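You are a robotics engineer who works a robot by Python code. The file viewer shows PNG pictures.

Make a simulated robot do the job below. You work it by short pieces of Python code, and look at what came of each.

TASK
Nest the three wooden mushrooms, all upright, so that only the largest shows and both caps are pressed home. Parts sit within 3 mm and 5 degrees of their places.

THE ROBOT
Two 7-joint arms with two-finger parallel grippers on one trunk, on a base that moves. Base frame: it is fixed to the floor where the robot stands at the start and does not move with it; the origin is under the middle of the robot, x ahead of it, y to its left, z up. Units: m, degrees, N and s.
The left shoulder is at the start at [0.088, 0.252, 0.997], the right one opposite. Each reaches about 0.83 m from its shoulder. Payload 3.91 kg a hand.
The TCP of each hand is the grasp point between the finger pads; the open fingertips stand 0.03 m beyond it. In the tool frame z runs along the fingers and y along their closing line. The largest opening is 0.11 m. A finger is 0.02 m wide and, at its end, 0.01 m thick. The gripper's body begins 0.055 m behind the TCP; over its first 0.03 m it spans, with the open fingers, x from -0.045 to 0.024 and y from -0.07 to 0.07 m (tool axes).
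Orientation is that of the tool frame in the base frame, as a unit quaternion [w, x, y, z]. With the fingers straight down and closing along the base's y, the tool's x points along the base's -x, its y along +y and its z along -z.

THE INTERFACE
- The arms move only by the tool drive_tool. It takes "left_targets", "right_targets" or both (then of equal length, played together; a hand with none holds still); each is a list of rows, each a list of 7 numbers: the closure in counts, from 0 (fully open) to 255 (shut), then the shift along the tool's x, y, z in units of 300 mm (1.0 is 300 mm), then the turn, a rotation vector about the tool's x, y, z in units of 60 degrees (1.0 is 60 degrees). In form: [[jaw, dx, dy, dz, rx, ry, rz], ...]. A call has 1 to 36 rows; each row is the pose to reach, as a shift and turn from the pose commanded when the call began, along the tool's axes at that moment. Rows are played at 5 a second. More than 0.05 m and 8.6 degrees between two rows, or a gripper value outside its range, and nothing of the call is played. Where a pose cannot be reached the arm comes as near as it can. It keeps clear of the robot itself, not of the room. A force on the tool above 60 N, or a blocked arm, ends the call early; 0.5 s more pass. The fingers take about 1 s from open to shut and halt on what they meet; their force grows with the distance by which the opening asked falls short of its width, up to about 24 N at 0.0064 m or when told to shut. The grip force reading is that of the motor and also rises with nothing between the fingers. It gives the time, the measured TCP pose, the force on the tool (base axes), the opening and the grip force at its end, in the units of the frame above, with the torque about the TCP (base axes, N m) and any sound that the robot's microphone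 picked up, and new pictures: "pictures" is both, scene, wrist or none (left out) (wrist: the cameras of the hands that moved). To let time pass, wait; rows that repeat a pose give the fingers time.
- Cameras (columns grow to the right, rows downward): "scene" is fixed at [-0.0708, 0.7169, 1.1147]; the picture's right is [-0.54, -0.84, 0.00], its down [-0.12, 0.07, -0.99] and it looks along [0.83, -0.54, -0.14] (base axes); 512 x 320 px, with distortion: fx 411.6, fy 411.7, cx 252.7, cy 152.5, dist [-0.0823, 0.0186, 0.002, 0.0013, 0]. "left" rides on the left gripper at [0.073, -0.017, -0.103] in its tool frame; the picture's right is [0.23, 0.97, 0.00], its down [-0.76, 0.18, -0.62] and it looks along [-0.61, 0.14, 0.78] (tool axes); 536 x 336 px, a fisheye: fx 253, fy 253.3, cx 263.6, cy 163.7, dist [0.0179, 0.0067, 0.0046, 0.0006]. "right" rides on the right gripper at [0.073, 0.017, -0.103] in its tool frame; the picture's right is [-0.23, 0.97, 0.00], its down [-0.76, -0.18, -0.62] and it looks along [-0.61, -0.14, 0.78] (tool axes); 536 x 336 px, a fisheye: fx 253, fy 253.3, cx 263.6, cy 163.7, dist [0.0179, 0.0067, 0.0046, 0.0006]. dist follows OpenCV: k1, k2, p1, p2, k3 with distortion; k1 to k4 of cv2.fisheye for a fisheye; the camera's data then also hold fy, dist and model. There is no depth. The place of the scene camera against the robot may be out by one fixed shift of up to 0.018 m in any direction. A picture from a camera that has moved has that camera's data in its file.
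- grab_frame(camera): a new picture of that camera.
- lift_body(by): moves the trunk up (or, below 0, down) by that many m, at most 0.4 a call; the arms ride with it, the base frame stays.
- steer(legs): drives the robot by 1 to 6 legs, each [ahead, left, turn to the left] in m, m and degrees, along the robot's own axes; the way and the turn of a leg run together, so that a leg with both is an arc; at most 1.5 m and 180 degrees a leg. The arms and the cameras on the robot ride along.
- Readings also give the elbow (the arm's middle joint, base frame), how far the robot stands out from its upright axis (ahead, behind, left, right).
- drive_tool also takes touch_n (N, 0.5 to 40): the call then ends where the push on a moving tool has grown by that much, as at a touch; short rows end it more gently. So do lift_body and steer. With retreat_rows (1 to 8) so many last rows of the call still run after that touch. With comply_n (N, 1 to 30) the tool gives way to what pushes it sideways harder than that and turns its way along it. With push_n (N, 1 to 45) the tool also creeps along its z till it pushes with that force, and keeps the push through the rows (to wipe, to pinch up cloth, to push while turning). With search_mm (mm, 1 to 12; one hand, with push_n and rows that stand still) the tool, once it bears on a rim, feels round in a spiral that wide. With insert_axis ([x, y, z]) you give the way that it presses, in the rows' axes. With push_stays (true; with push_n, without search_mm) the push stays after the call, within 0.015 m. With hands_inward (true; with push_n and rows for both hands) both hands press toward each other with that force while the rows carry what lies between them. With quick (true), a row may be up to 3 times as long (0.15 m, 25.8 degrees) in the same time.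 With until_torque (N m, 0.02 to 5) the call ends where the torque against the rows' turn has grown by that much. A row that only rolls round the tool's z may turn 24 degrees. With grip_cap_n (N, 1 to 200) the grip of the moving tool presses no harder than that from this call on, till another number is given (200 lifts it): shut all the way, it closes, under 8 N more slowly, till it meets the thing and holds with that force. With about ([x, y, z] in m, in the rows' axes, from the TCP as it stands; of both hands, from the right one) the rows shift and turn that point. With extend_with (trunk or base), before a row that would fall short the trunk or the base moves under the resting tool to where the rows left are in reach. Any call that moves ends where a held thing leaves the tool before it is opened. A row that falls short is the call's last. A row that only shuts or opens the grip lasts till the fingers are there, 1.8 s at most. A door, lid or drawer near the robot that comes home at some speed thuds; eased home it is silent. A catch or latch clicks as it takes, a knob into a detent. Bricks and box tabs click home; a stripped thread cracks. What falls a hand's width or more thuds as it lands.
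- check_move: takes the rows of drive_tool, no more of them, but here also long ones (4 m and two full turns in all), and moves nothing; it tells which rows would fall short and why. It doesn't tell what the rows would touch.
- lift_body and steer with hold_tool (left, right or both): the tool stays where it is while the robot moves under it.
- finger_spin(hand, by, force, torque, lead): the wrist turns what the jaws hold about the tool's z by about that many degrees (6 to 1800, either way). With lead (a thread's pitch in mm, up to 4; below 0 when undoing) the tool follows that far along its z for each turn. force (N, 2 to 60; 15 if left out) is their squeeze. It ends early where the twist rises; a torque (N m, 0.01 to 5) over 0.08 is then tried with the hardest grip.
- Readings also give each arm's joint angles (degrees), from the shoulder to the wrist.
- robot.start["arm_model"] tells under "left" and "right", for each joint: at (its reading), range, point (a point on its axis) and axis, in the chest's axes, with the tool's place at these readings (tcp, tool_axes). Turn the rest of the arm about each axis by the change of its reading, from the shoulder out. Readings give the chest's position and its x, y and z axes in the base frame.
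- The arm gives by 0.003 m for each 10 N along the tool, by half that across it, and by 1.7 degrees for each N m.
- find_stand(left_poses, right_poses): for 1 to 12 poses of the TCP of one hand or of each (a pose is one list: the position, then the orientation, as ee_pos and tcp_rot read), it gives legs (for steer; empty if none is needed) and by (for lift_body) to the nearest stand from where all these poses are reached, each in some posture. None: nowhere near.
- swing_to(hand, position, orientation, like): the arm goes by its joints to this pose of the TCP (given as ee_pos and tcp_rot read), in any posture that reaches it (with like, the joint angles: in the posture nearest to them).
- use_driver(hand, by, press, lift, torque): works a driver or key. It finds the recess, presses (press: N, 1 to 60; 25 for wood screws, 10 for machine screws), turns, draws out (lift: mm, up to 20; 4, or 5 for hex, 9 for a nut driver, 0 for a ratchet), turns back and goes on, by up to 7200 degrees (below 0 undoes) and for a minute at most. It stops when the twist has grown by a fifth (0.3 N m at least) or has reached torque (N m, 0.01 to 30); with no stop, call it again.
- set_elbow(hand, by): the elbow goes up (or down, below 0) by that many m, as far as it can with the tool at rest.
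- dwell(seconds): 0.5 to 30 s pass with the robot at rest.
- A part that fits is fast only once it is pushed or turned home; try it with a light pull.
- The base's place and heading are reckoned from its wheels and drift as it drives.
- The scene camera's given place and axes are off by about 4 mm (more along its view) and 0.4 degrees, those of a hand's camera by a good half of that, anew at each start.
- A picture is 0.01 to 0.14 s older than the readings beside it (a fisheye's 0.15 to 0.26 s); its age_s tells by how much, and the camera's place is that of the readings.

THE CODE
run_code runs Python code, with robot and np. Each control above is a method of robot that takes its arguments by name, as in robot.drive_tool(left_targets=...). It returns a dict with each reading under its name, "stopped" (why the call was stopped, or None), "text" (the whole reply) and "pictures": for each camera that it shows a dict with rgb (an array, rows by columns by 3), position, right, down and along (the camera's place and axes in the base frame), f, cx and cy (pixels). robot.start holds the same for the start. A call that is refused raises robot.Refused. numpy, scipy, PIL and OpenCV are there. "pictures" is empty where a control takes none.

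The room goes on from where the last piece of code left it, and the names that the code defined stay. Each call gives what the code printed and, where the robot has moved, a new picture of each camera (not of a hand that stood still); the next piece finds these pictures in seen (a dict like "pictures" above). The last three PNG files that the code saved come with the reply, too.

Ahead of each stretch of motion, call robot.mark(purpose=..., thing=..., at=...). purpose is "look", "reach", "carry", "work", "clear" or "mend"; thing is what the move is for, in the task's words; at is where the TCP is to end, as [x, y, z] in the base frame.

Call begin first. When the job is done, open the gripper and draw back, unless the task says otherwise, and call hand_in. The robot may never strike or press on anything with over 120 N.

Request:
begin()

```text
The code runs in /workdir/runs/start0.
clock: 0.0
left_ee_pos: [0.3239, 0.4023, 1.1483]
left_tcp_rot: [0.001, 0.0, 1.0, 0.0]
left_contact_force: [0.1, -1.0, 0.2]
left_ft_torque: [0.02, -0.02, 0.03]
left_gripper_width: 0.11
left_finger_force: 0.1
left_joint angles: [46.6, 124.0, 28.3, 104.1, 136.6, -113.6, 30.0]
left_elbow: [0.0776, 0.5236, 1.196]
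right_ee_pos: [0.431, 0.0232, 1.0763]
right_tcp_rot: [-0.001, 0.0, 1.0, 0.0]
right_contact_force: [-0.5, 0.7, -0.2]
right_ft_torque: [0.01, 0.02, 0.05]
right_gripper_width: 0.1101
right_finger_force: 0.1
right_joint angles: [146.7, 4.4, -67.0, 84.1, 110.2, -115.2, 88.5]
right_elbow: [0.3947, -0.2515, 1.1283]
trunk travel left (down, up): [-0.256, 0.258]
robot x, y, heading: [-0.0011, 0.0001, -0.2]
stands out: [0.488, 0.321, 0.6, 0.32]
chest position: [0.0715, -0.0005, 1.0101]
chest axes: [[0.8103, 0.0, -0.586], [0.0, 1.0, 0.0], [0.586, 0.0, 0.8103]]
at 0 s; pictures: scene, right, left
```

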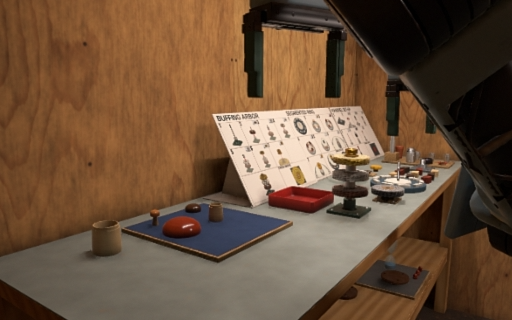

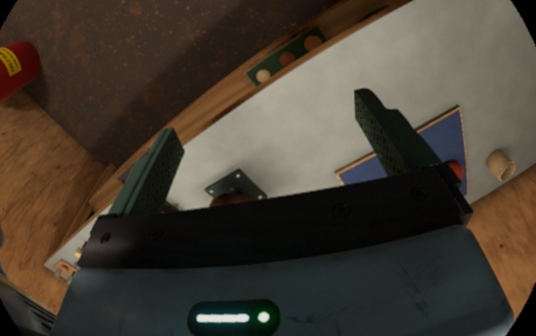

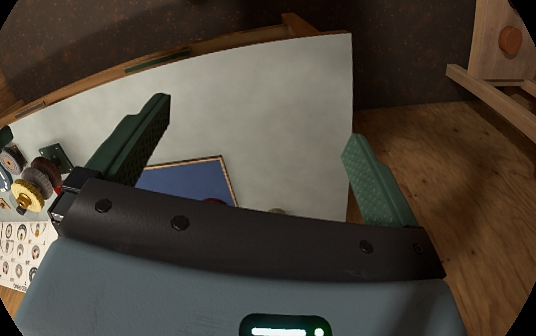

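```python
import numpy as np, cv2
from PIL import Image
S=robot.start
print(S.keys())
for k,v in S['pictures'].items():
    print(k,{a:(b if a!='rgb' else b.shape) for a,b in v.items()})
print(S['arm_model'])
def crop(p,box,s,name):
    im=Image.fromarray(p['rgb']).crop(box)
    im=im.resize((im.width*s,im.height*s),Image.BICUBIC); im.save(name)
crop(S['pictures']['scene'],(70,170,310,280),5,'a.png')
crop(S['pictures']['right'],(320,80,536,220),5,'b.png')
crop(S['pictures']['scene'],(200,90,480,320),4,'c.png')
```

```text
dict_keys(['stopped', 'text', 'clock', 'left_ee_pos', 'left_tcp_rot', 'left_contact_force', 'left_ft_torque', 'left_gripper_width', 'left_finger_force', 'left_joint angles', 'left_elbow', 'right_ee_pos', 'right_tcp_rot', 'right_contact_force', 'right_ft_torque', 'right_gripper_width', 'right_finger_force', 'right_joint angles', 'right_elbow', 'trunk travel left (down, up)', 'robot x, y, heading', 'stands out', 'chest position', 'chest axes', 'pictures', 'arm_model'])
scene {'position': array([-0.0708,  0.7169,  1.1147]), 'right': array([-0.5417, -0.8406,  0.    ]), 'down': array([-0.1162,  0.0749, -0.9904]), 'along': array([ 0.8325, -0.5365, -0.1382]), 'f': 411.6, 'cx': 252.7, 'cy': 152.5, 'fy': 411.7, 'dist': array([-0.0823,  0.0186,  0.002 ,  0.0013,  0.    ]), 'model': 'radial', 'age_s': 0.077, 'rgb': (320, 512, 3)}
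right {'position': array([0.3589, 0.0399, 1.1809]), 'right': array([2.279e-01, 9.737e-01, 3.000e-04]), 'down': array([ 0.7617, -0.1785,  0.6228]), 'along': array([ 0.6065, -0.1417, -0.7824]), 'f': 253.0, 'cx': 263.6, 'cy': 163.7, 'fy': 253.3, 'dist': array([0.0179, 0.0067, 0.0046, 0.0006]), 'model': 'fisheye', 'age_s': 0.176, 'rgb': (336, 536, 3)}
left {'position': array([0.2499, 0.3849, 1.2518]), 'right': array([-0.2264,  0.974 ,  0.001 ]), 'down': array([0.7618, 0.1764, 0.6234]), 'along': array([ 0.607 ,  0.1418, -0.782 ]), 'f': 253.0, 'cx': 263.6, 'cy': 163.7, 'fy': 253.3, 'dist': array([0.0179, 0.0067, 0.0046, 0.0006]), 'model': 'fisheye', 'age_s': 0.227, 'rgb': (336, 536, 3)}
{'left': {'at': [46.58, 123.95, 28.26, 104.07, 136.59, -113.55, 29.99], 'range': [[-66.0, 170.0], [-23.0, 147.0], [-147.0, 147.0], [2.0, 144.0], [-164.0, 164.0], [-115.0, 115.0], [-172.0, 172.0]], 'point': [[0.02, 0.182, 0.0], [0.02, 0.252, 0.0], [-0.0205, 0.3348, 0.0383], [-0.1054, 0.5201, 0.1551], [-0.0746, 0.4973, 0.2504], [0.0109, 0.4016, 0.4153], [0.0431, 0.4016, 0.3707]], 'axis': [[0.0, -1.0, 0.0], [0.6874, 0.0, 0.7263], [0.4056, -0.8295, -0.3839], [0.8561, 0.4919, -0.1584], [-0.4092, 0.4581, -0.7891], [-0.405, -0.8661, -0.2929], [-0.586, 0.0, 0.8103]], 'slides': [False, False, False, False, False, False, False], 'tcp': [0.1222, 0.4016, 0.2613], 'tool_axes': [[-0.8103, -0.0001, -0.586], [-0.0001, 1.0, -0.0001], [0.586, 0.0, -0.8103]]}, 'right': {'at': [146.71, 4.43, -66.98, 84.08, 110.19, -115.16, 88.49], 'range': [[-66.0, 170.0], [-23.0, 147.0], [-147.0, 147.0], [2.0, 144.0], [-164.0, 164.0], [-115.0, 115.0], [-172.0, 172.0]], 'point': [[0.02, -0.182, 0.0], [0.02, -0.252, 0.0], [0.0746, -0.2597, 0.0832], [0.1935, -0.2501, 0.2856], [0.1881, -0.1663, 0.3448], [0.1401, 0.0227, 0.4197], [0.1723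, 0.0227, 0.3752]], 'axis': [[0.0, -1.0, 0.0], [0.8359, 0.0, -0.5489], [0.5472, -0.0772, 0.8334], [-0.7859, -0.3898, 0.4799], [-0.2299, 0.9048, 0.3585], [0.81, -0.0264, 0.5859], [0.5861, 0.0, -0.8102]], 'slides': [False, False, False, False, False, False, False], 'tcp': [0.2514, 0.0227, 0.2658], 'tool_axes': [[-0.8102, 0.0001, -0.5861], [0.0001, 1.0, 0.0], [0.5861, 0.0, -0.8102]]}}
at 0 s; pictures: a.png, b.png, c.png
```

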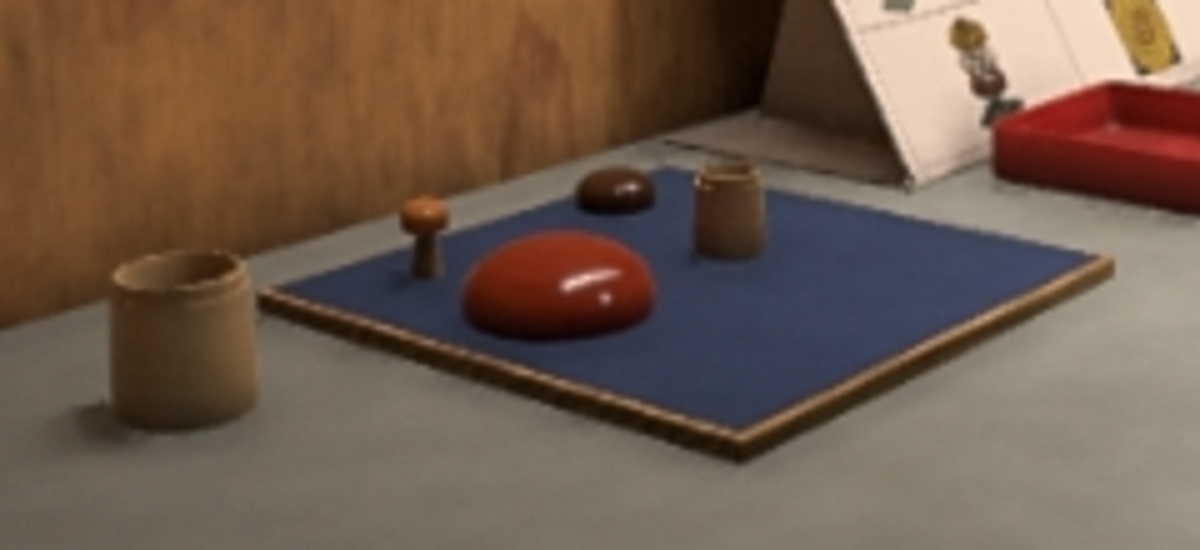

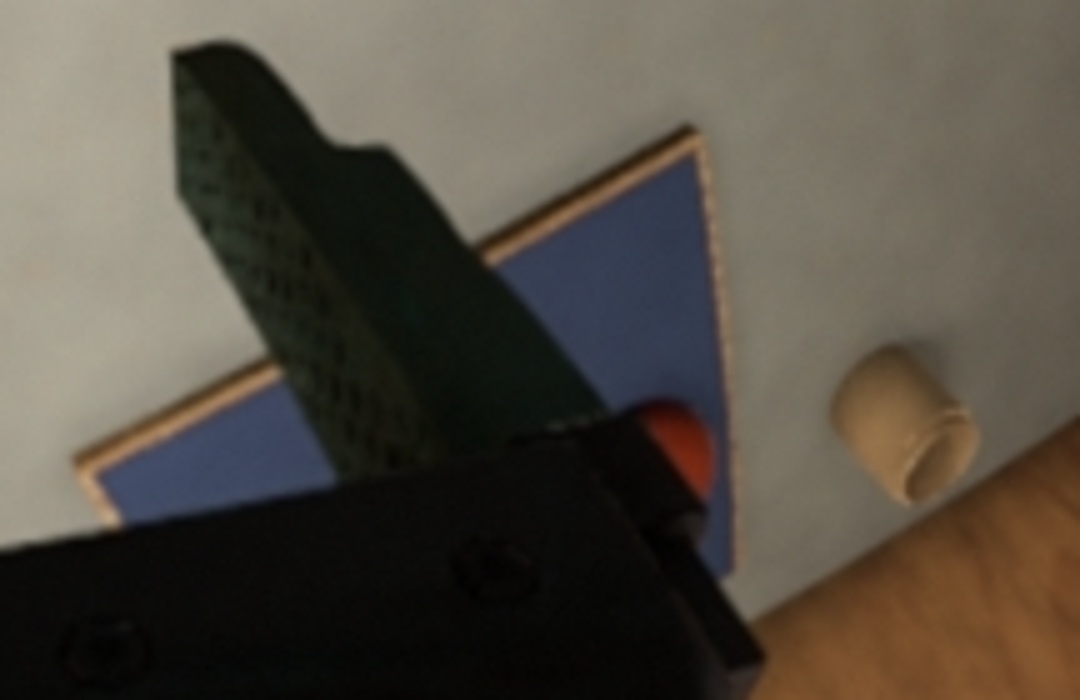

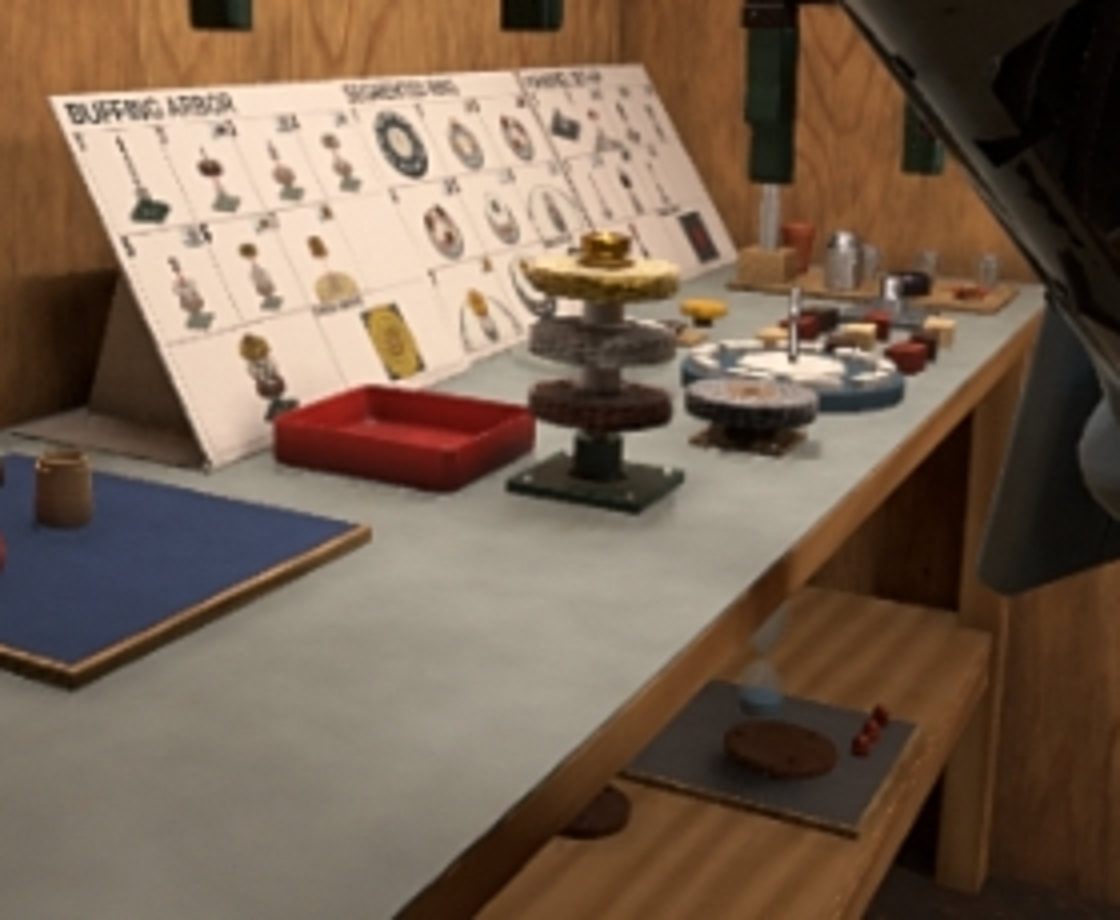

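```python
from scipy.spatial.transform import Rotation as Rot
from scipy.optimize import least_squares
def Kof(p): return np.array([[p['f'],0,p['cx']],[0,p['fy'],p['cy']],[0,0,1.]])
def Rof(p):
    M=np.array([p['right'],p['down'],p['along']]).T
    u,s,vt=np.linalg.svd(M); return u@vt
def ray(p,uv):
    uv=np.array(uv,float).reshape(-1,1,2)
    if p['model']=='fisheye': n=cv2.fisheye.undistortPoints(uv,Kof(p),np.array(p['dist'],float))
    else: n=cv2.undistortPoints(uv,Kof(p),np.array(p['dist'],float))
    n=n.reshape(-1,2); d=np.c_[n,np.ones(len(n))]@Rof(p).T
    d/=np.linalg.norm(d,axis=1)[:,None]
    return d if len(d)>1 else d[0]
def proj(p,X):
    X=np.array(X,float).reshape(-1,3); c=(X-p['position'])@Rof(p)
    if p['model']=='fisheye':
        r=np.hypot(c[:,0],c[:,1]); th=np.arctan2(r,c[:,2]); k=p['dist']
        td=th*(1+k[0]*th**2+k[1]*th**4+k[2]*th**6+k[3]*th**8)
        s=td/np.maximum(r,1e-12)
        o=np.c_[p['cx']+p['f']*c[:,0]*s,p['cy']+p['fy']*c[:,1]*s]
    else:
        o=cv2.projectPoints(c.reshape(-1,1,3),np.zeros(3),np.zeros(3),Kof(p),np.array(p['dist'],float))[0].reshape(-1,2)
    return o if len(o)>1 else o[0]
def tri(obs):
    A=np.zeros((3,3));b=np.zeros(3)
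    for p,uv in obs:
        d=ray(p,uv);M=np.eye(3)-np.outer(d,d);A+=M;b+=M@p['position']
    X=np.linalg.solve(A,b)
    return X,[np.round(proj(p,X)-uv,1) for p,uv in obs]
def onz(p,uv,z):
    d=ray(p,uv);return p['position']+d*(z-p['position'][2])/d[2]
np.set_printoptions(precision=4,suppress=True)
P0=S['pictures'];sc,l0,r0=P0['scene'],P0['left'],P0['right']
def c2(x,y,x0,y0,s): return (x0+(x+.5)/s-.5,y0+(y+.5)/s-.5)
crop(l0,(130,140,310,220),6,'a.png')
print(tri([(sc,c2(740,435,70,170,5)),(r0,c2(700,140,320,80,5)),(l0,(221.5,157))]))
print(tri([(sc,c2(1110,258,70,170,5)),(r0,c2(78,468,320,80,5))]))
print('big top',tri([(sc,c2(179,270,70,170,5)),(r0,c2(940,458,320,80,5))]))
```

```text
(array([0.5945, 0.3699, 0.8115]), [array([-0.9, -0.8]), array([-0.6, -1. ]), array([-0.2,  0.1])])
(array([0.7029, 0.1052, 0.8074]), [array([-0.4, -0.4]), array([-0.4, -0.6])])
big top (array([0.7579, 0.5383, 0.8613]), [array([-0.5, -1. ]), array([-0.6, -0.7])])
at 0 s; pictures: a.png
```

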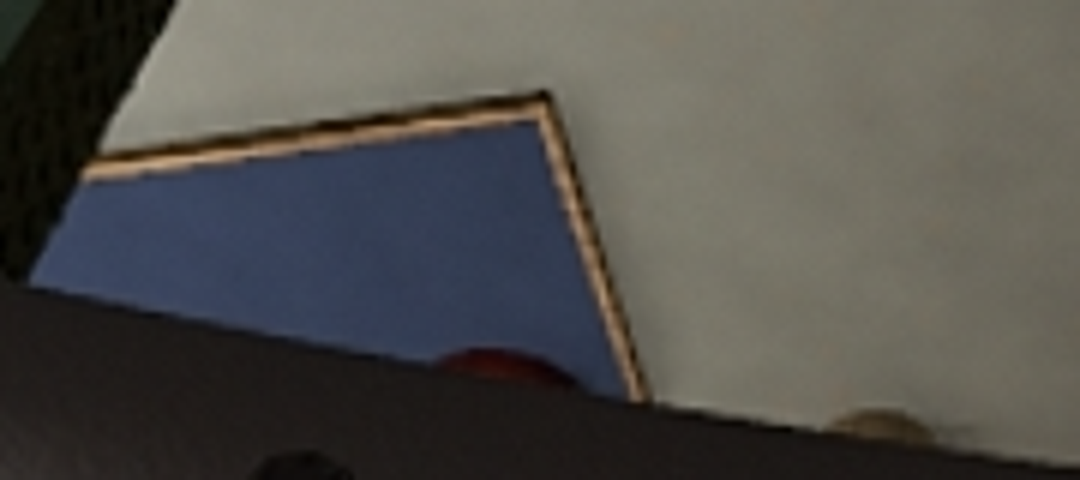

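```python
fr=[robot.grab_frame(camera='scene') for i in range(8)]
print(fr[0].keys())
scm=dict(fr[0]['pictures']['scene']); scm['rgb']=np.mean([f['pictures']['scene']['rgb'] for f in fr],0).round().astype(np.uint8)
sc0=scm
crop(scm,(80,195,170,265),12,'a.png'); crop(scm,(145,190,235,250),12,'b.png')
for n,(x,y),z in [('bigstem',(184,408),.801),('redcap',(558,305),.81),('small',(427,272),.81),('browncap',(615,200),.81),('midstem',(730,248),.81),('cC',(262,293),.81),('cD',(665,167),.81)]:
    X=onz(sc,c2(x,y,70,170,5),z);print(n,X,(X-sc['position'])@sc['along']/411.6)
for uv in [(352,33),(200,61),(100,91),(350,150)]: print(onz(l0,uv,.80))
for uv in [(0,257),(66,319),(300,319),(400,225),(180,202)]: print(onz(sc,uv,.80))
print('arbor',onz(sc,(349,211),.805),'tray',onz(sc,(311,212),.8),'card',onz(sc,(252,207),.8))
```

```text
dict_keys(['stopped', 'text', 'taken', 'pictures'])
bigstem [0.7571 0.539  0.801 ] 0.0020116269176603274
redcap [0.7726 0.367  0.81  ] 0.002264281625214975
small [0.8511 0.4013 0.81  ] 0.0023782864230242804
browncap [0.9183 0.272  0.81  ] 0.002682750991591619
midstem [0.8083 0.26   0.81  ] 0.0024758502927550124
cC [0.861 0.478 0.81 ] 0.002298326006756536
cD [0.9659 0.219  0.81  ] 0.0028480217344482787
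[0.2767 0.5526 0.8   ]
[0.3936 0.2996 0.8   ]
[0.4863 0.0818 0.8   ]
[0.5176 0.6492 0.8   ]
[0.8366 0.7317 0.8   ]
[0.523  0.6526 0.8   ]
[0.3474 0.3674 0.8   ]
[ 0.5459 -0.1114  0.8   ]
[1.0462 0.2547 0.8   ]
arbor [ 0.6922 -0.0846  0.805 ] tray [ 0.7548 -0.0038  0.8   ] card [0.8847 0.1035 0.8   ]
at 0 s; pictures: a.png, b.png
```

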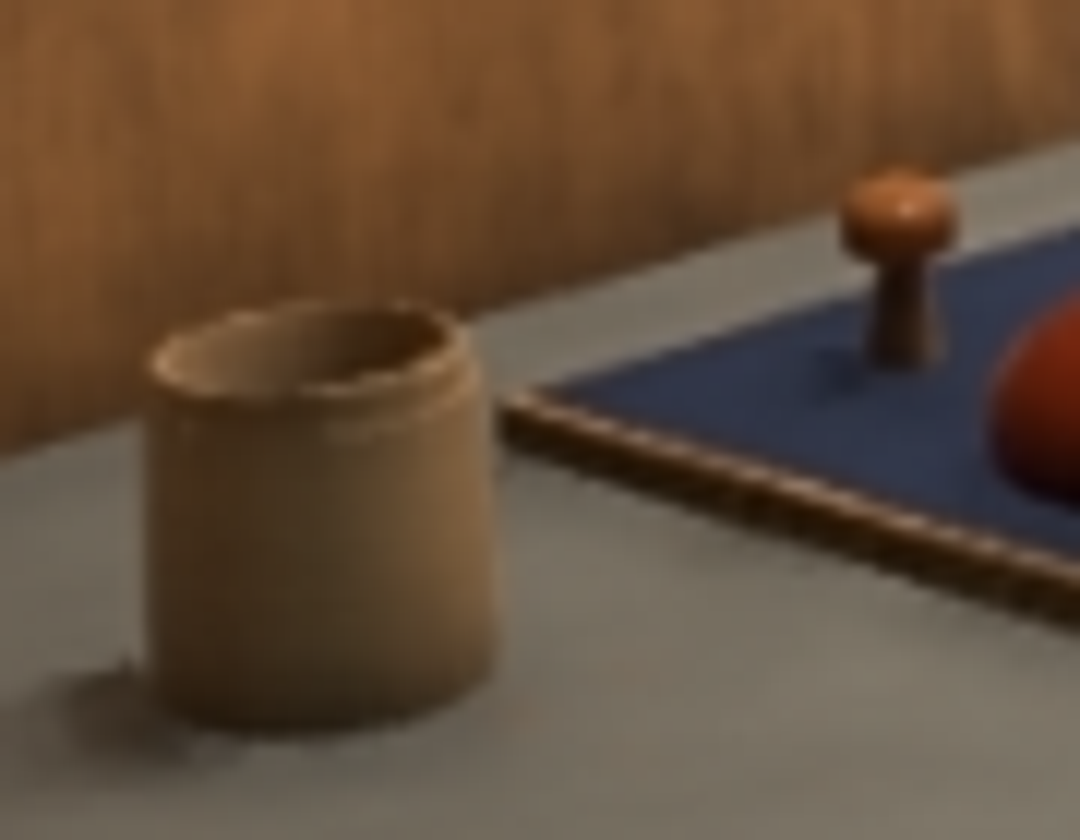

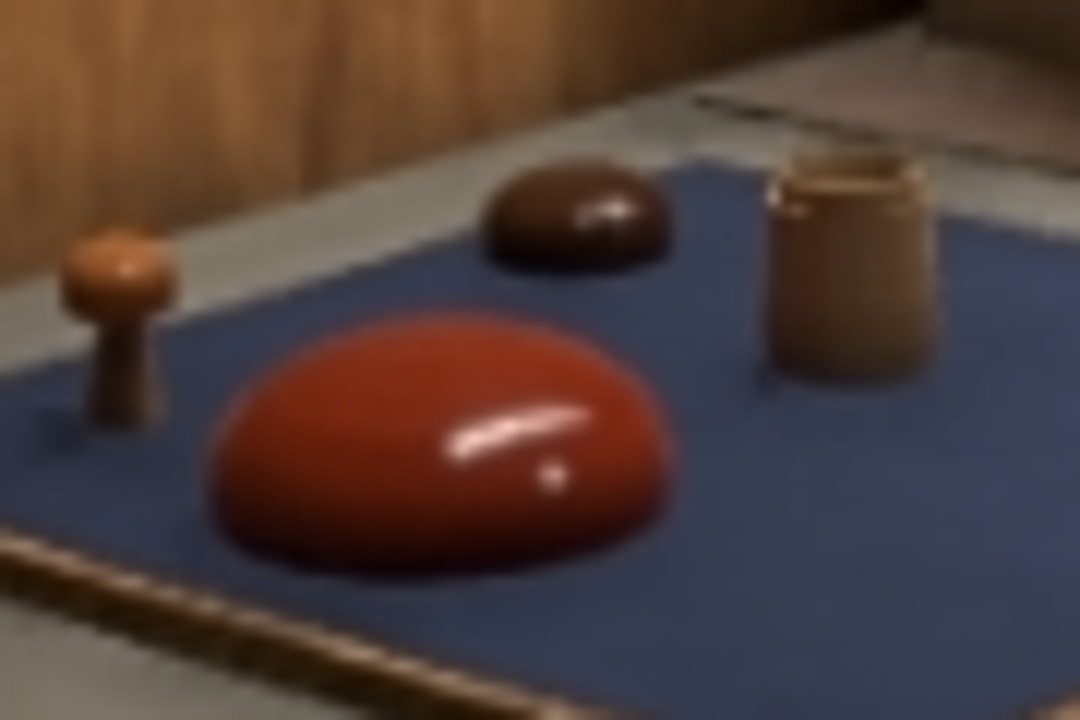

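```python
def Rdown(yaw,tilt=0):
    return Rot.from_euler('z',yaw,degrees=True)*Rot.from_euler('y',-tilt,degrees=True)*Rot.from_quat([0,1,0,0])
def q_of(R): q=R.as_quat(); return [float(q[3]),float(q[0]),float(q[1]),float(q[2])]
def R_of(q): return Rot.from_quat([q[1],q[2],q[3],q[0]])
pts=[[.851,.401,.865],[.808,.26,.92],[.918,.272,.84],[.918,.272,.92],[.757,.539,.89],[.757,.539,.96],[.773,.367,.84]]
for yaw in (-40,-20,0,22,45):
    r=robot.find_stand(left_poses=[p+q_of(Rdown(yaw)) for p in pts]); print(yaw,r['text'])
crop(r0,(0,0,536,336),2,'a.png');crop(l0,(0,0,536,336),2,'b.png');crop(sc0,(0,0,512,320),2,'c.png')
```

```text
-40 legs: [[0.3, 0.0, 0.0], [0.0, 0.0, -15.0]]
by: 0.0
-20 legs: [[0.3, 0.0, 0.0], [0.0, 0.0, -15.0]]
by: 0.0
0 legs: [[0.3, 0.0, 0.0], [0.0, 0.0, -15.0]]
by: 0.0
22 legs: [[0.3, 0.0, 0.0], [0.0, 0.0, -15.0]]
by: 0.0
45 legs: [[0.3, 0.0, 0.0], [0.0, 0.0, -15.0]]
by: 0.0
at 0 s; pictures: scene, a.png, b.png, c.png
```

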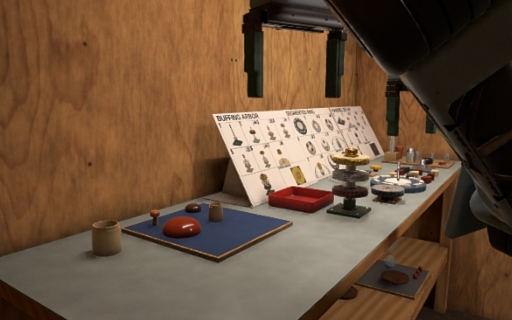

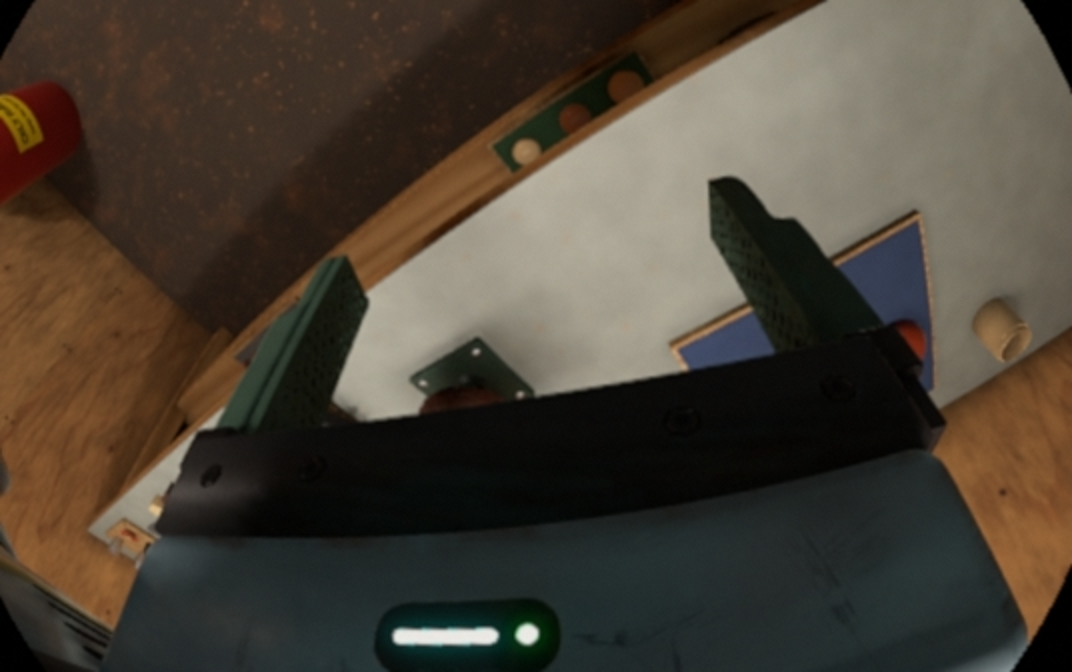

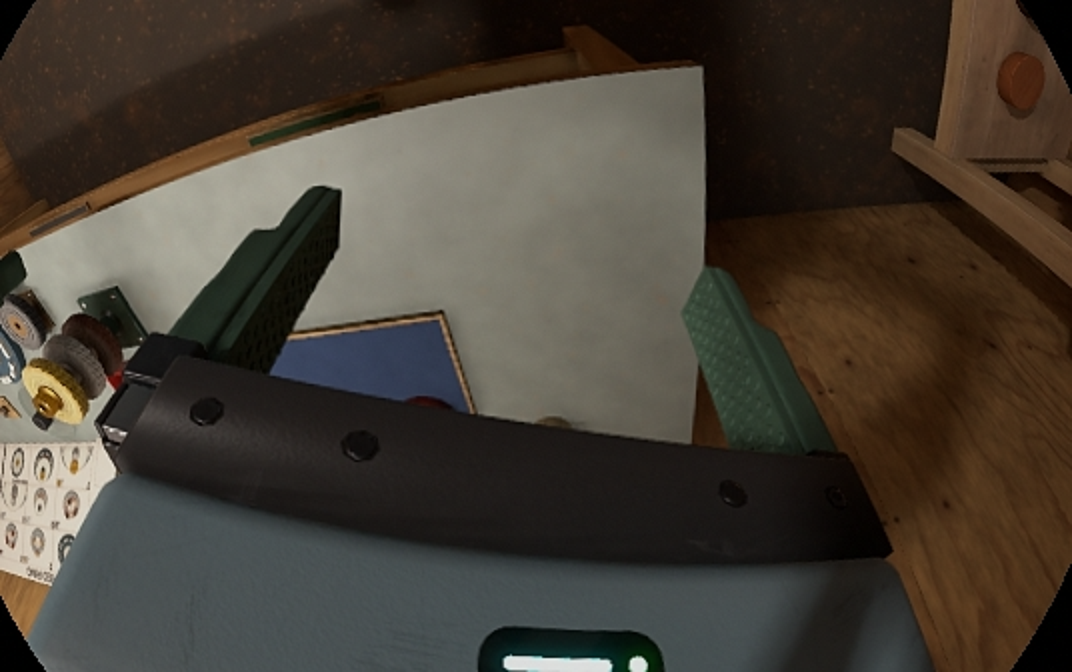

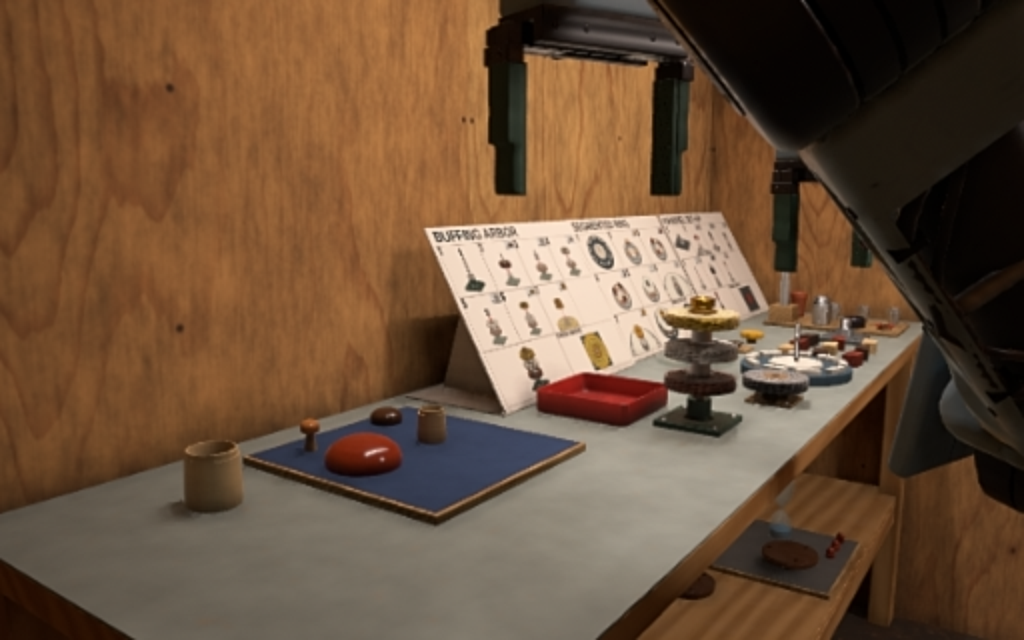

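```python
cur={'left':(np.array(S['left_ee_pos']),R_of(S['left_tcp_rot'])),'right':(np.array(S['right_ee_pos']),R_of(S['right_tcp_rot']))}
def row(p0,R0,p,R,jaw):
    return [float(jaw)]+list(map(float,R0.inv().apply(np.array(p)-p0)/.3))+list(map(float,np.degrees((R0.inv()*R).as_rotvec())/60))
for x in (.66,.70,.72,.74,.78,.82,.86):
    p=[x,.252,.84]
    print(x,robot.check_move(left_targets=[row(*cur['left'],p,Rdown(0),0)])['text'], '|',robot.find_stand(left_poses=[p+q_of(Rdown(0))])['text'].replace('\n',' '))
nrm=np.array([.926,.376,0]);tng=np.array([-.376,.926,0])
X,e=tri([(r0,c2(492,145,0,0,2)),(l0,c2(248,138,0,0,2))]);print(X,e,X@nrm,X@tng)
X,e=tri([(r0,c2(636,55,0,0,2)),(l0,c2(380,99,0,0,2))]);print(X,e,X@nrm,X@tng)
for p,uv in [(r0,(240,65)),(r0,(200,98)),(l0,(200,43)),(l0,(283,14)),(sc,(448,249)),(sc,(410,317))]:
    Y=onz(p,uv,X[2]-.005);print(Y,Y@nrm,Y@tng)
```

```text
0.66 left hand would fall short: row 1 (row 1: joint 2 at its end (1 is at the shoulder); short by 0.014 m and 0.0 degrees; another posture of the arm reaches the last pose; with extend_with the robot looks for a place from which the rows are in reach) | legs: [[0.075, 0.0, 0.0]] by: 0.0
0.7 left hand would fall short: row 1 (row 1: joint 2 at its end (1 is at the shoulder); short by 0.063 m and 0.0 degrees; another posture of the arm reaches the last pose; with extend_with the robot looks for a place from which the rows are in reach) | legs: [[0.15, 0.0, 0.0]] by: 0.0
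0.72 left hand would fall short: row 1 (row 1: joint 2 at its end (1 is at the shoulder); short by 0.087 m and 0.0 degrees; another posture of the arm reaches the last pose; with extend_with the robot looks for a place from which the rows are in reach) | legs: [[0.15, 0.0, 0.0]] by: 0.0
0.74 left hand would fall short: row 1 (row 1: joint 2 at its end (1 is at the shoulder); short by 0.109 m and 0.0 degrees; the last pose is in reach with the trunk moved by -0.1 m; with extend_with the robot looks for a place from which the rows are in reach) | legs: [[0.15, 0.0, 0.0]] by: 0.0
0.78 left hand would fall short: row 1 (row 1: joint 2 at its end (1 is at the shoulder); short by 0.154 m and 0.0 degrees; no clear posture reaches the last pose from here; it does with the base 0.1 m ahead and 0.0 to the left; it does with the tool turned by [0.0, -30.0, 0.0] degrees about the base axes; with extend_with the robot looks for a place from which the rows are in reach) | legs: [[0.225, 0.0, 0.0]] by: 0.0
0.82 left hand would fall short: row 1 (row 1: joint 2 at its end (1 is at the shoulder); short by 0.2 m and 0.0 degrees; no clear posture reaches the last pose from here; it does with the base 0.2 m ahead and 0.0 to the left; with extend_with the robot looks for a place from which the rows are in reach) | legs: [[0.225, 0.0, 0.0]] by: 0.0
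0.86 left hand would fall short: row 1 (row 1: joint 2 at its end (1 is at the shoulder); short by 0.243 m and 0.0 degrees; no clear posture reaches the last pose from here; it does with the base 0.2 m ahead and 0.0 to the left; with extend_with the robot looks for a place from which the rows are in reach) | legs: [[0.3, 0.0, 0.0]] by: 0.0
[ 0.5925 -0.0735  0.3927] [array([-0.1, -0.2]), array([0. , 0.2])] 0.5210629116186738 -0.2908193669049591
[0.4954 0.1776 0.3746] [array([-0.5, -1.2]), array([0.1, 1.1])] 0.5254922726060851 -0.021790281416081917
[ 0.571  -0.0884  0.3696] 0.49550323964999926 -0.29651769939710065
[ 0.6495 -0.2576  0.3696] 0.5045865902372975 -0.48277930438726235
[0.4644 0.2095 0.3696] 0.5088495514954089 0.01941449503039869
[0.3087 0.4649 0.3696] 0.4606529411123549 0.3143819129829153
[ 1.0088 -1.1239  0.3696] 0.5115097391572121 -1.4200726742034573
[ 0.7179 -0.4294  0.3696] 0.5032736697760992 -0.6675886966589861
at 0 s; pictures: scene
```

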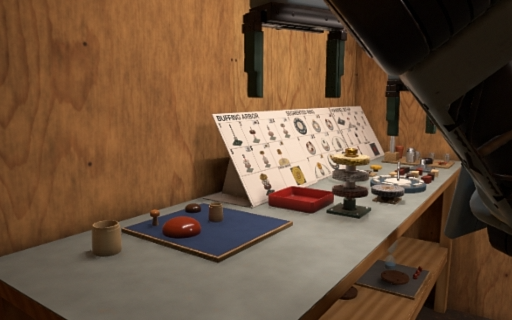

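```python
import time
for z in (.6,.45,.35,.25):
  for x in (.35,.25,.15):
    p=[x,-.05,z];t=time.time()
    print(p,robot.check_move(right_targets=[row(*cur['right'],[.45,-.25,.7],Rdown(0),255),row(*cur['right'],[.4,-.2,z],Rdown(0),255),row(*cur['right'],p,Rdown(0),255)])['text'],round(time.time()-t,1))
```

```text
[0.35, -0.05, 0.6] every row is in reach 0.2
[0.25, -0.05, 0.6] every row is in reach 0.2
[0.15, -0.05, 0.6] every row is in reach 0.2
[0.35, -0.05, 0.45] every row is in reach 0.2
[0.25, -0.05, 0.45] every row is in reach 0.2
[0.15, -0.05, 0.45] right hand would fall short: row 3 (row 3: the arm would meet the robot's body; short by 0.033 m and 0.0 degrees; the last pose is in reach with the trunk moved by 0.15 m; with extend_with the robot looks for a place from which the rows are in reach) 0.7
[0.35, -0.05, 0.35] every row is in reach 0.2
[0.25, -0.05, 0.35] every row is in reach 0.2
[0.15, -0.05, 0.35] right hand would fall short: row 3 (row 3: the arm would meet the robot's body; short by 0.129 m and 0.0 degrees; no clear posture reaches the last pose from here; it does with the base -0.1 m ahead and 0.0 to the left; with extend_with the robot looks for a place from which the rows are in reach) 1.0
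[0.35, -0.05, 0.25] right hand would fall short: row 3 (row 3: the arm is stretched; short by 0.02 m and 0.0 degrees; the last pose is in reach with the trunk moved by -0.1 m; with extend_with the robot looks for a place from which the rows are in reach) 0.6
[0.25, -0.05, 0.25] every row is in reach 0.3
[0.15, -0.05, 0.25] right hand would fall short: row 3 (row 3: the arm would meet the robot's body; short by 0.136 m and 0.0 degrees; no clear posture reaches the last pose from here; it does with the base 0.0 m ahead and 0.2 to the left; with extend_with the robot looks for a place from which the rows are in reach) 1.1
at 0 s; pictures: scene
```

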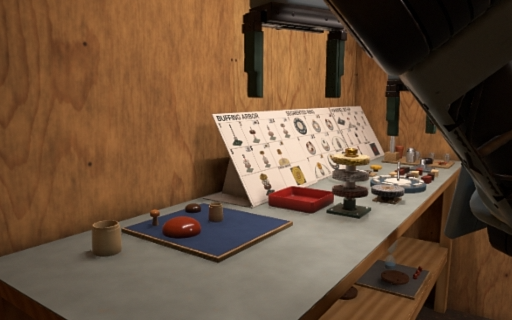

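```python
for z in (.76,.65,.5,.40,.30,.24,.2):
  print('z',z)
  for y in (0.1,0,-.1,-.2,-.3):
    s=''
    for x in (-.05,0,.05,.1,.15,.2,.25,.3):
      t=robot.check_move(right_targets=[row(*cur['right'],[.45,-.25,.7],Rdown(0),255),row(*cur['right'],[.3,-.25,max(z,.3)],Rdown(0),255),row(*cur['right'],[x,y,z],Rdown(0),255)])['text']
      s+=' .' if 'every row' in t else (' B' if "body" in t else (' s' if 'stretched' in t else ' j'))
    print('  y',y,'\t',s)
```

```text
z 0.76
  y 0.1 	  j j j j j j j j
  y 0 	  j j j j j j j j
  y -0.1 	  j j j j j j j j
  y -0.2 	  j j j j j j j j
  y -0.3 	  j j j j j j j j
z 0.65
  y 0.1 	  j j j j j . . .
  y 0 	  j j j j j j . .
  y -0.1 	  j j j j j j . .
  y -0.2 	  j j j j j j j .
  y -0.3 	  j j j j j j j .
z 0.5
  y 0.1 	  B B B B . . . .
  y 0 	  B B B B B . . .
  y -0.1 	  B B B B . . . .
  y -0.2 	  B B B B . . . .
  y -0.3 	  . . . . . . . .
z 0.4
  y 0.1 	  B B B B B B . .
  y 0 	  B B B B B . . .
  y -0.1 	  B B B B B B . .
  y -0.2 	  B B B B B . . .
  y -0.3 	  . . . . . . . .
z 0.3
  y 0.1 	  B B B B B B B B
  y 0 	  B B B B B B B .
  y -0.1 	  B B B B B B B .
  y -0.2 	  B B B B B . . .
  y -0.3 	  . . . . . . . .
z 0.24
  y 0.1 	  B B B B B B B s
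  y 0 	  B B B B B B B B
  y -0.1 	  B B B B B B B .
  y -0.2 	  B B B B B . . .
  y -0.3 	  . . . . . . . .
z 0.2
  y 0.1 	  B B B B B B s s
  y 0 	  B B B B B B s s
  y -0.1 	  B B B B B B s s
  y -0.2 	  B B B B . . . s
  y -0.3 	  . . . . . . . s
at 0 s; pictures: scene
```

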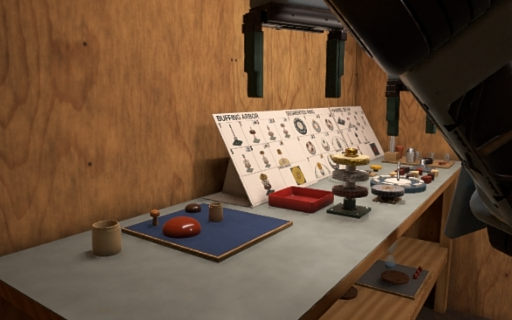

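```python
def show(r):
    print({k:r[k] for k in r if k in('stopped','clock','left_ee_pos','left_tcp_rot','left_contact_force','left_ft_torque','left_gripper_width','left_finger_force','left_joint angles','left_elbow','robot x, y, heading','chest position')})
robot.mark(purpose='reach',thing='smallest mushroom',at=[0.851,0.401,0.865])
r=robot.steer(legs=[[0.228,-0.038,-12]])
print(r['text']); last=r
def grab(cam,n=6):
    fr=[robot.grab_frame(camera=cam)['pictures'][cam] for i in range(n)]
    p=dict(fr[-1]);p['rgb']=np.mean([f['rgb'] for f in fr],0).round().astype(np.uint8);return p
L1=grab('left');crop(L1,(130,60,400,230),4,'a.png')
```

```text
clock: 2.1
left_ee_pos: [0.6222, 0.2634, 1.149]
left_tcp_rot: [0.0, 0.105, 0.994, 0.0]
left_contact_force: [0.2, 0.4, 0.7]
left_ft_torque: [0.01, 0.0, 0.04]
left_gripper_width: 0.11
left_finger_force: 0.2
left_joint angles: [46.6, 123.9, 28.3, 104.1, 136.6, -113.5, 30.0]
left_elbow: [0.4072, 0.43, 1.1952]
right_ee_pos: [0.6507, -0.1302, 1.0771]
right_tcp_rot: [0.0, 0.105, 0.994, 0.0]
right_contact_force: [-0.3, -0.2, 0.0]
right_ft_torque: [-0.05, -0.01, 0.0]
right_gripper_width: 0.1101
right_finger_force: 0.1
right_joint angles: [146.7, 4.4, -67.0, 84.1, 110.2, -115.2, 88.5]
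right_elbow: [0.5569, -0.3898, 1.1286]
trunk travel left (down, up): [-0.256, 0.258]
robot x, y, heading: [0.2272, -0.0609, -12.2]
stands out: [0.489, 0.32, 0.6, 0.321]
chest position: [0.2939, -0.0769, 1.0094]
chest axes: [[0.7923, -0.1683, -0.5864], [0.2078, 0.9782, 0.0001], [0.5736, -0.122, 0.81]]
at 2 s; pictures: scene, right, left, a.png
```

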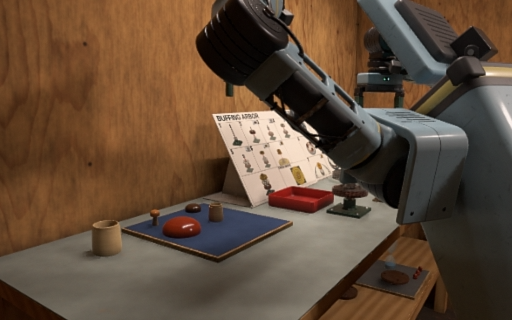

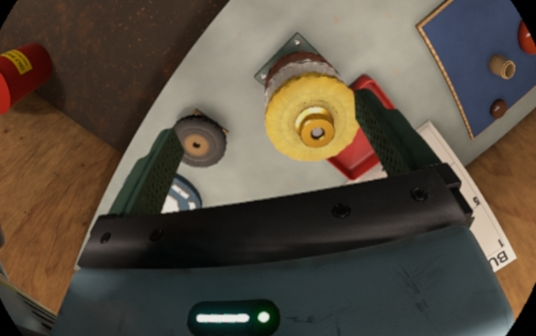

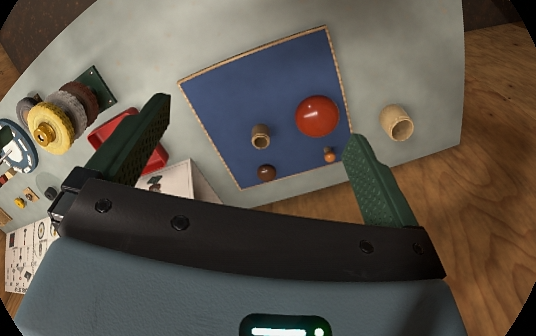

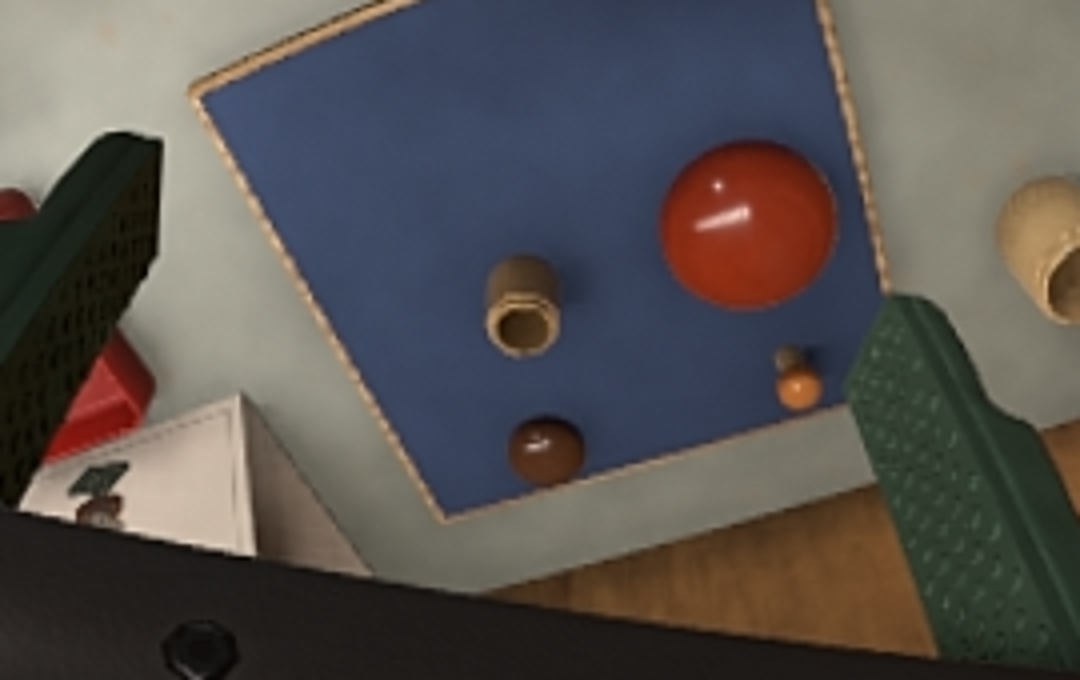

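```python
R1=grab('right');sc1=grab('scene')
f=lambda x,y:c2(x,y,130,60,4); g=lambda x,y:c2(x,y,145,190,12)
print('small cap',tri([(L1,f(799,387)),(sc0,g(118,277))]))
print('mid top',tri([(L1,f(523,327)),(sc0,g(847,170)),(R1,(509,69.5))]))
print('brown',tri([(L1,f(546,452)),(sc0,g(577,220)),(R1,(499,108))]))
print('red',tri([(L1,f(747,224)),(sc0,g(440,455))]))
print('big top',tri([(L1,(402.5,129.5)),(sc0,c2(305,352,80,195,12))]))
print('cornerB',tri([(L1,f(191,95)),(sc0,c2(1110,258,70,170,5)),(R1,(416.5,25))]))
crop(L1,(240,90,430,190),6,'a.png')
AM=S['arm_model']['left']
at=np.array(AM['at']);PT=np.array(AM['point']);AX=np.array(AM['axis']);AX/=np.linalg.norm(AX,axis=1)[:,None];RG=np.array(AM['range'])
def fk(q,rd):
    R=np.eye(3);t=np.zeros(3);P=[]
    for i in range(7):
        P.append(R@PT[i]+t)
        Ri=Rot.from_rotvec(AX[i]*np.radians(q[i]-at[i])).as_matrix()
        t=R@(PT[i]-Ri@PT[i])+t;R=R@Ri
    C=np.array(rd['chest axes']).T;c=np.array(rd['chest position'])
    return c+C@(R@np.array(AM['tcp'])+t),Rot.from_matrix(C@R@np.array(AM['tool_axes']).T),c+np.array(P)@C.T
p,R,P=fk(last['left_joint angles'],last);print(p,q_of(R),P)
def ik(p,R,q0,rd,ez=None):
    def res(q):
        a,B,P=fk(q,rd)
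        e=list((a-p)*1000)+list(np.degrees((B*R.inv()).as_rotvec())*3)
        if ez is not None:e.append((P[3][2]-ez)*300)
        return e+list((q-q0)*.002)
    s=least_squares(res,np.clip(q0,RG[:,0]+.1,RG[:,1]-.1),bounds=(RG[:,0],RG[:,1]));return s.x,s.cost
rng=np.random.default_rng(0)
for ez in (1.02,1.07,1.12):
  sols=[]
  for i in range(14):
    q,c=ik(np.array([.85,.40,.90]),Rdown(-15),rng.uniform(RG[:,0],RG[:,1]),last,ez)
    if c<2 and not any(np.abs(q-s).max()<3 for s in sols): sols.append(q);print(ez,q.round(0),fk(q,last)[2][3])
```

```text
small cap (array([0.8534, 0.4033, 0.8394]), [array([-1. , -0.9]), array([-1. , -0.6])])
mid top (array([0.8093, 0.2625, 0.8535]), [array([ 0.4, -1.6]), array([-0.9, -1.5]), array([-1.6,  0.2])])
brown (array([0.9129, 0.2766, 0.8214]), [array([ 0.5, -1.5]), array([-0.9, -1.7]), array([-1.6,  0.1])])
red (array([0.7718, 0.3686, 0.8186]), [array([-0.6, -0.5]), array([-0.6, -0.3])])
big top (array([0.7688, 0.5386, 0.8579]), [array([-1.3, -1.2]), array([-1.3, -1.1])])
cornerB (array([0.7066, 0.1037, 0.8075]), [array([ 0.3, -2.4]), array([-0.8, -0.9]), array([-0.8,  1.8])])
[0.624  0.2633 1.1494] [0.00036216313867000694, 0.10481148755557891, 0.9944919092694284, -0.0005131392545036392] [[0.3476 0.0978 0.9977]
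 [0.3621 0.1662 0.9977]
 [0.3692 0.2494 1.0524]
 [0.4074 0.4308 1.1967]
 [0.4817 0.3917 1.2559]
 [0.624  0.2635 1.3394]
 [0.624  0.2635 1.2844]]
1.02 [ 129.    3.   77.   74.  -89. -103.  -80.] [0.6947 0.1427 1.02  ]
1.02 [ -45.  108.   95.   74.   89. -103.   -2.] [0.5521 0.4402 1.02  ]
1.07 [139.   2.  91.  74.  78.  93. 101.] [0.6872 0.1385 1.07  ]
1.07 [ 164.   69. -127.   74.  102.  -93.   -3.] [0.5443 0.4369 1.07  ]
1.07 [-16. 111.  53.  74. 102. -93.  -3.] [0.5443 0.4369 1.07  ]
1.12 [ -1. 119.  24.  74. 117. -82.  -6.] [0.5434 0.4189 1.12  ]
1.12 [149.   3. 105.  74.  63.  82. 105.] [0.6726 0.1492 1.12  ]
at 2 s; pictures: a.png
```

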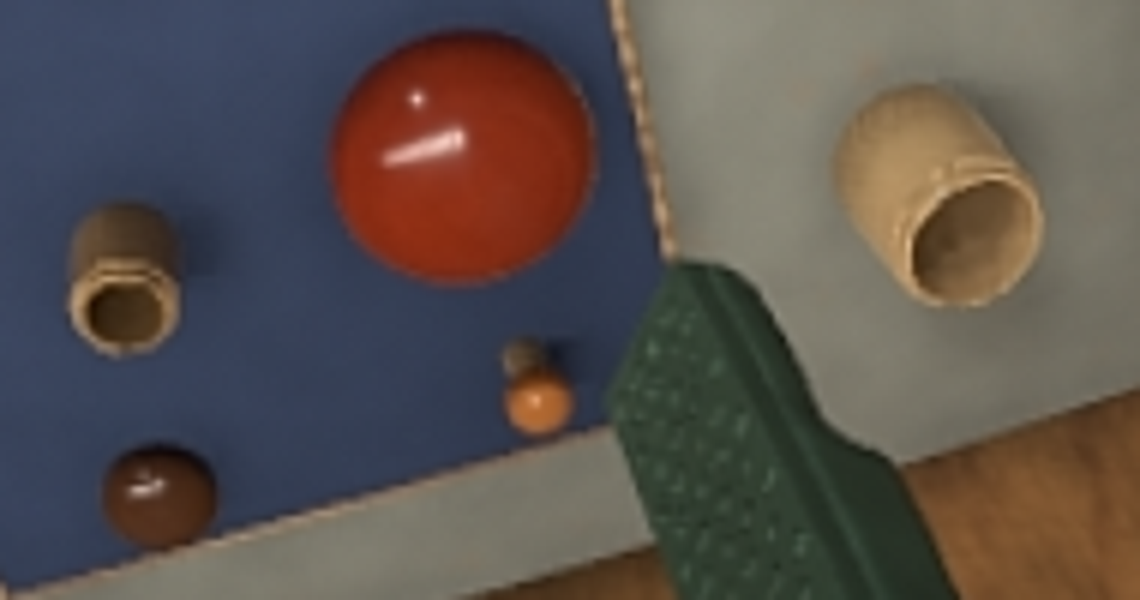

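```python
cp=np.array(last['left_ee_pos']);cR=R_of(last['left_tcp_rot'])
W=[[.845,.40,.94],[.853,.403,.865],[.853,.403,.93],[.809,.262,.93],[.809,.262,.88],[.809,.262,.92],[.913,.277,.9],[.913,.277,.84],[.913,.277,.9],[.809,.262,.9],[.809,.262,.87],[.809,.262,.95],[.765,.539,.95],[.765,.539,.89],[.765,.539,.93],[.772,.368,.92],[.772,.368,.84],[.772,.368,.92],[.765,.539,.92]]
for yaw in (-25,-12,0):
    print(robot.check_move(left_targets=[row(cp,cR,p,Rdown(yaw),100) for p in W])['text'])
q=np.array([-16,111,53,74,102,-93,-3.])
for p in W:
    q,c=ik(np.array(p),Rdown(-12),q,last,1.07);print(p,q.round(0),round(c,2))
```

```text
every row is in reach
every row is in reach
every row is in reach
[0.845, 0.4, 0.94] [ -18.  110.   63.   72.   99. -100.    1.] 0.0
[0.853, 0.403, 0.865] [-15. 112.  45.  74. 105. -86.  -1.] 0.0
[0.853, 0.403, 0.93] [-19. 111.  62.  70. 100. -98.  -1.] 0.0
[0.809, 0.262, 0.93] [-22. 112.  69.  96. 103. -98.  27.] 0.0
[0.809, 0.262, 0.88] [-19. 112.  57.  99. 102. -89.  27.] 0.0
[0.809, 0.262, 0.92] [-21. 112.  67.  97. 103. -96.  27.] 0.0
[0.913, 0.277, 0.9] [-32. 127.  69.  66. 103. -92.  11.] 0.0
[0.913, 0.277, 0.84] [-31. 128.  55.  69. 109. -81.  10.] 0.0
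[0.913, 0.277, 0.9] [-32. 127.  69.  66. 103. -92.  11.] 0.0
[0.809, 0.262, 0.9] [-20. 112.  62.  98. 103. -93.  27.] 0.0
[0.809, 0.262, 0.87] [-18. 112.  55.  99. 102. -87.  27.] 0.0
[0.809, 0.262, 0.95] [ -23.  113.   74.   95.  103. -102.   27.] 0.0
[0.765, 0.539, 0.95] [  25.  102.   20.   67.   98. -102.  -19.] 0.02
[0.765, 0.539, 0.89] [ 33. 103.  -0.  71. 103. -91. -18.] 0.0
[0.765, 0.539, 0.93] [ 29. 102.  12.  69. 100. -98. -19.] 0.0
[0.772, 0.368, 0.92] [ 15. 103.  29.  97. 103. -96.  13.] 0.0
[0.772, 0.368, 0.84] [ 17. 104.  13. 100. 102. -81.  13.] 0.0
[0.772, 0.368, 0.92] [ 15. 103.  29.  97. 103. -96.  13.] 0.0
[0.765, 0.539, 0.92] [ 30. 102.   8.  69. 101. -96. -18.] 0.0
at 2 s; pictures: scene
```

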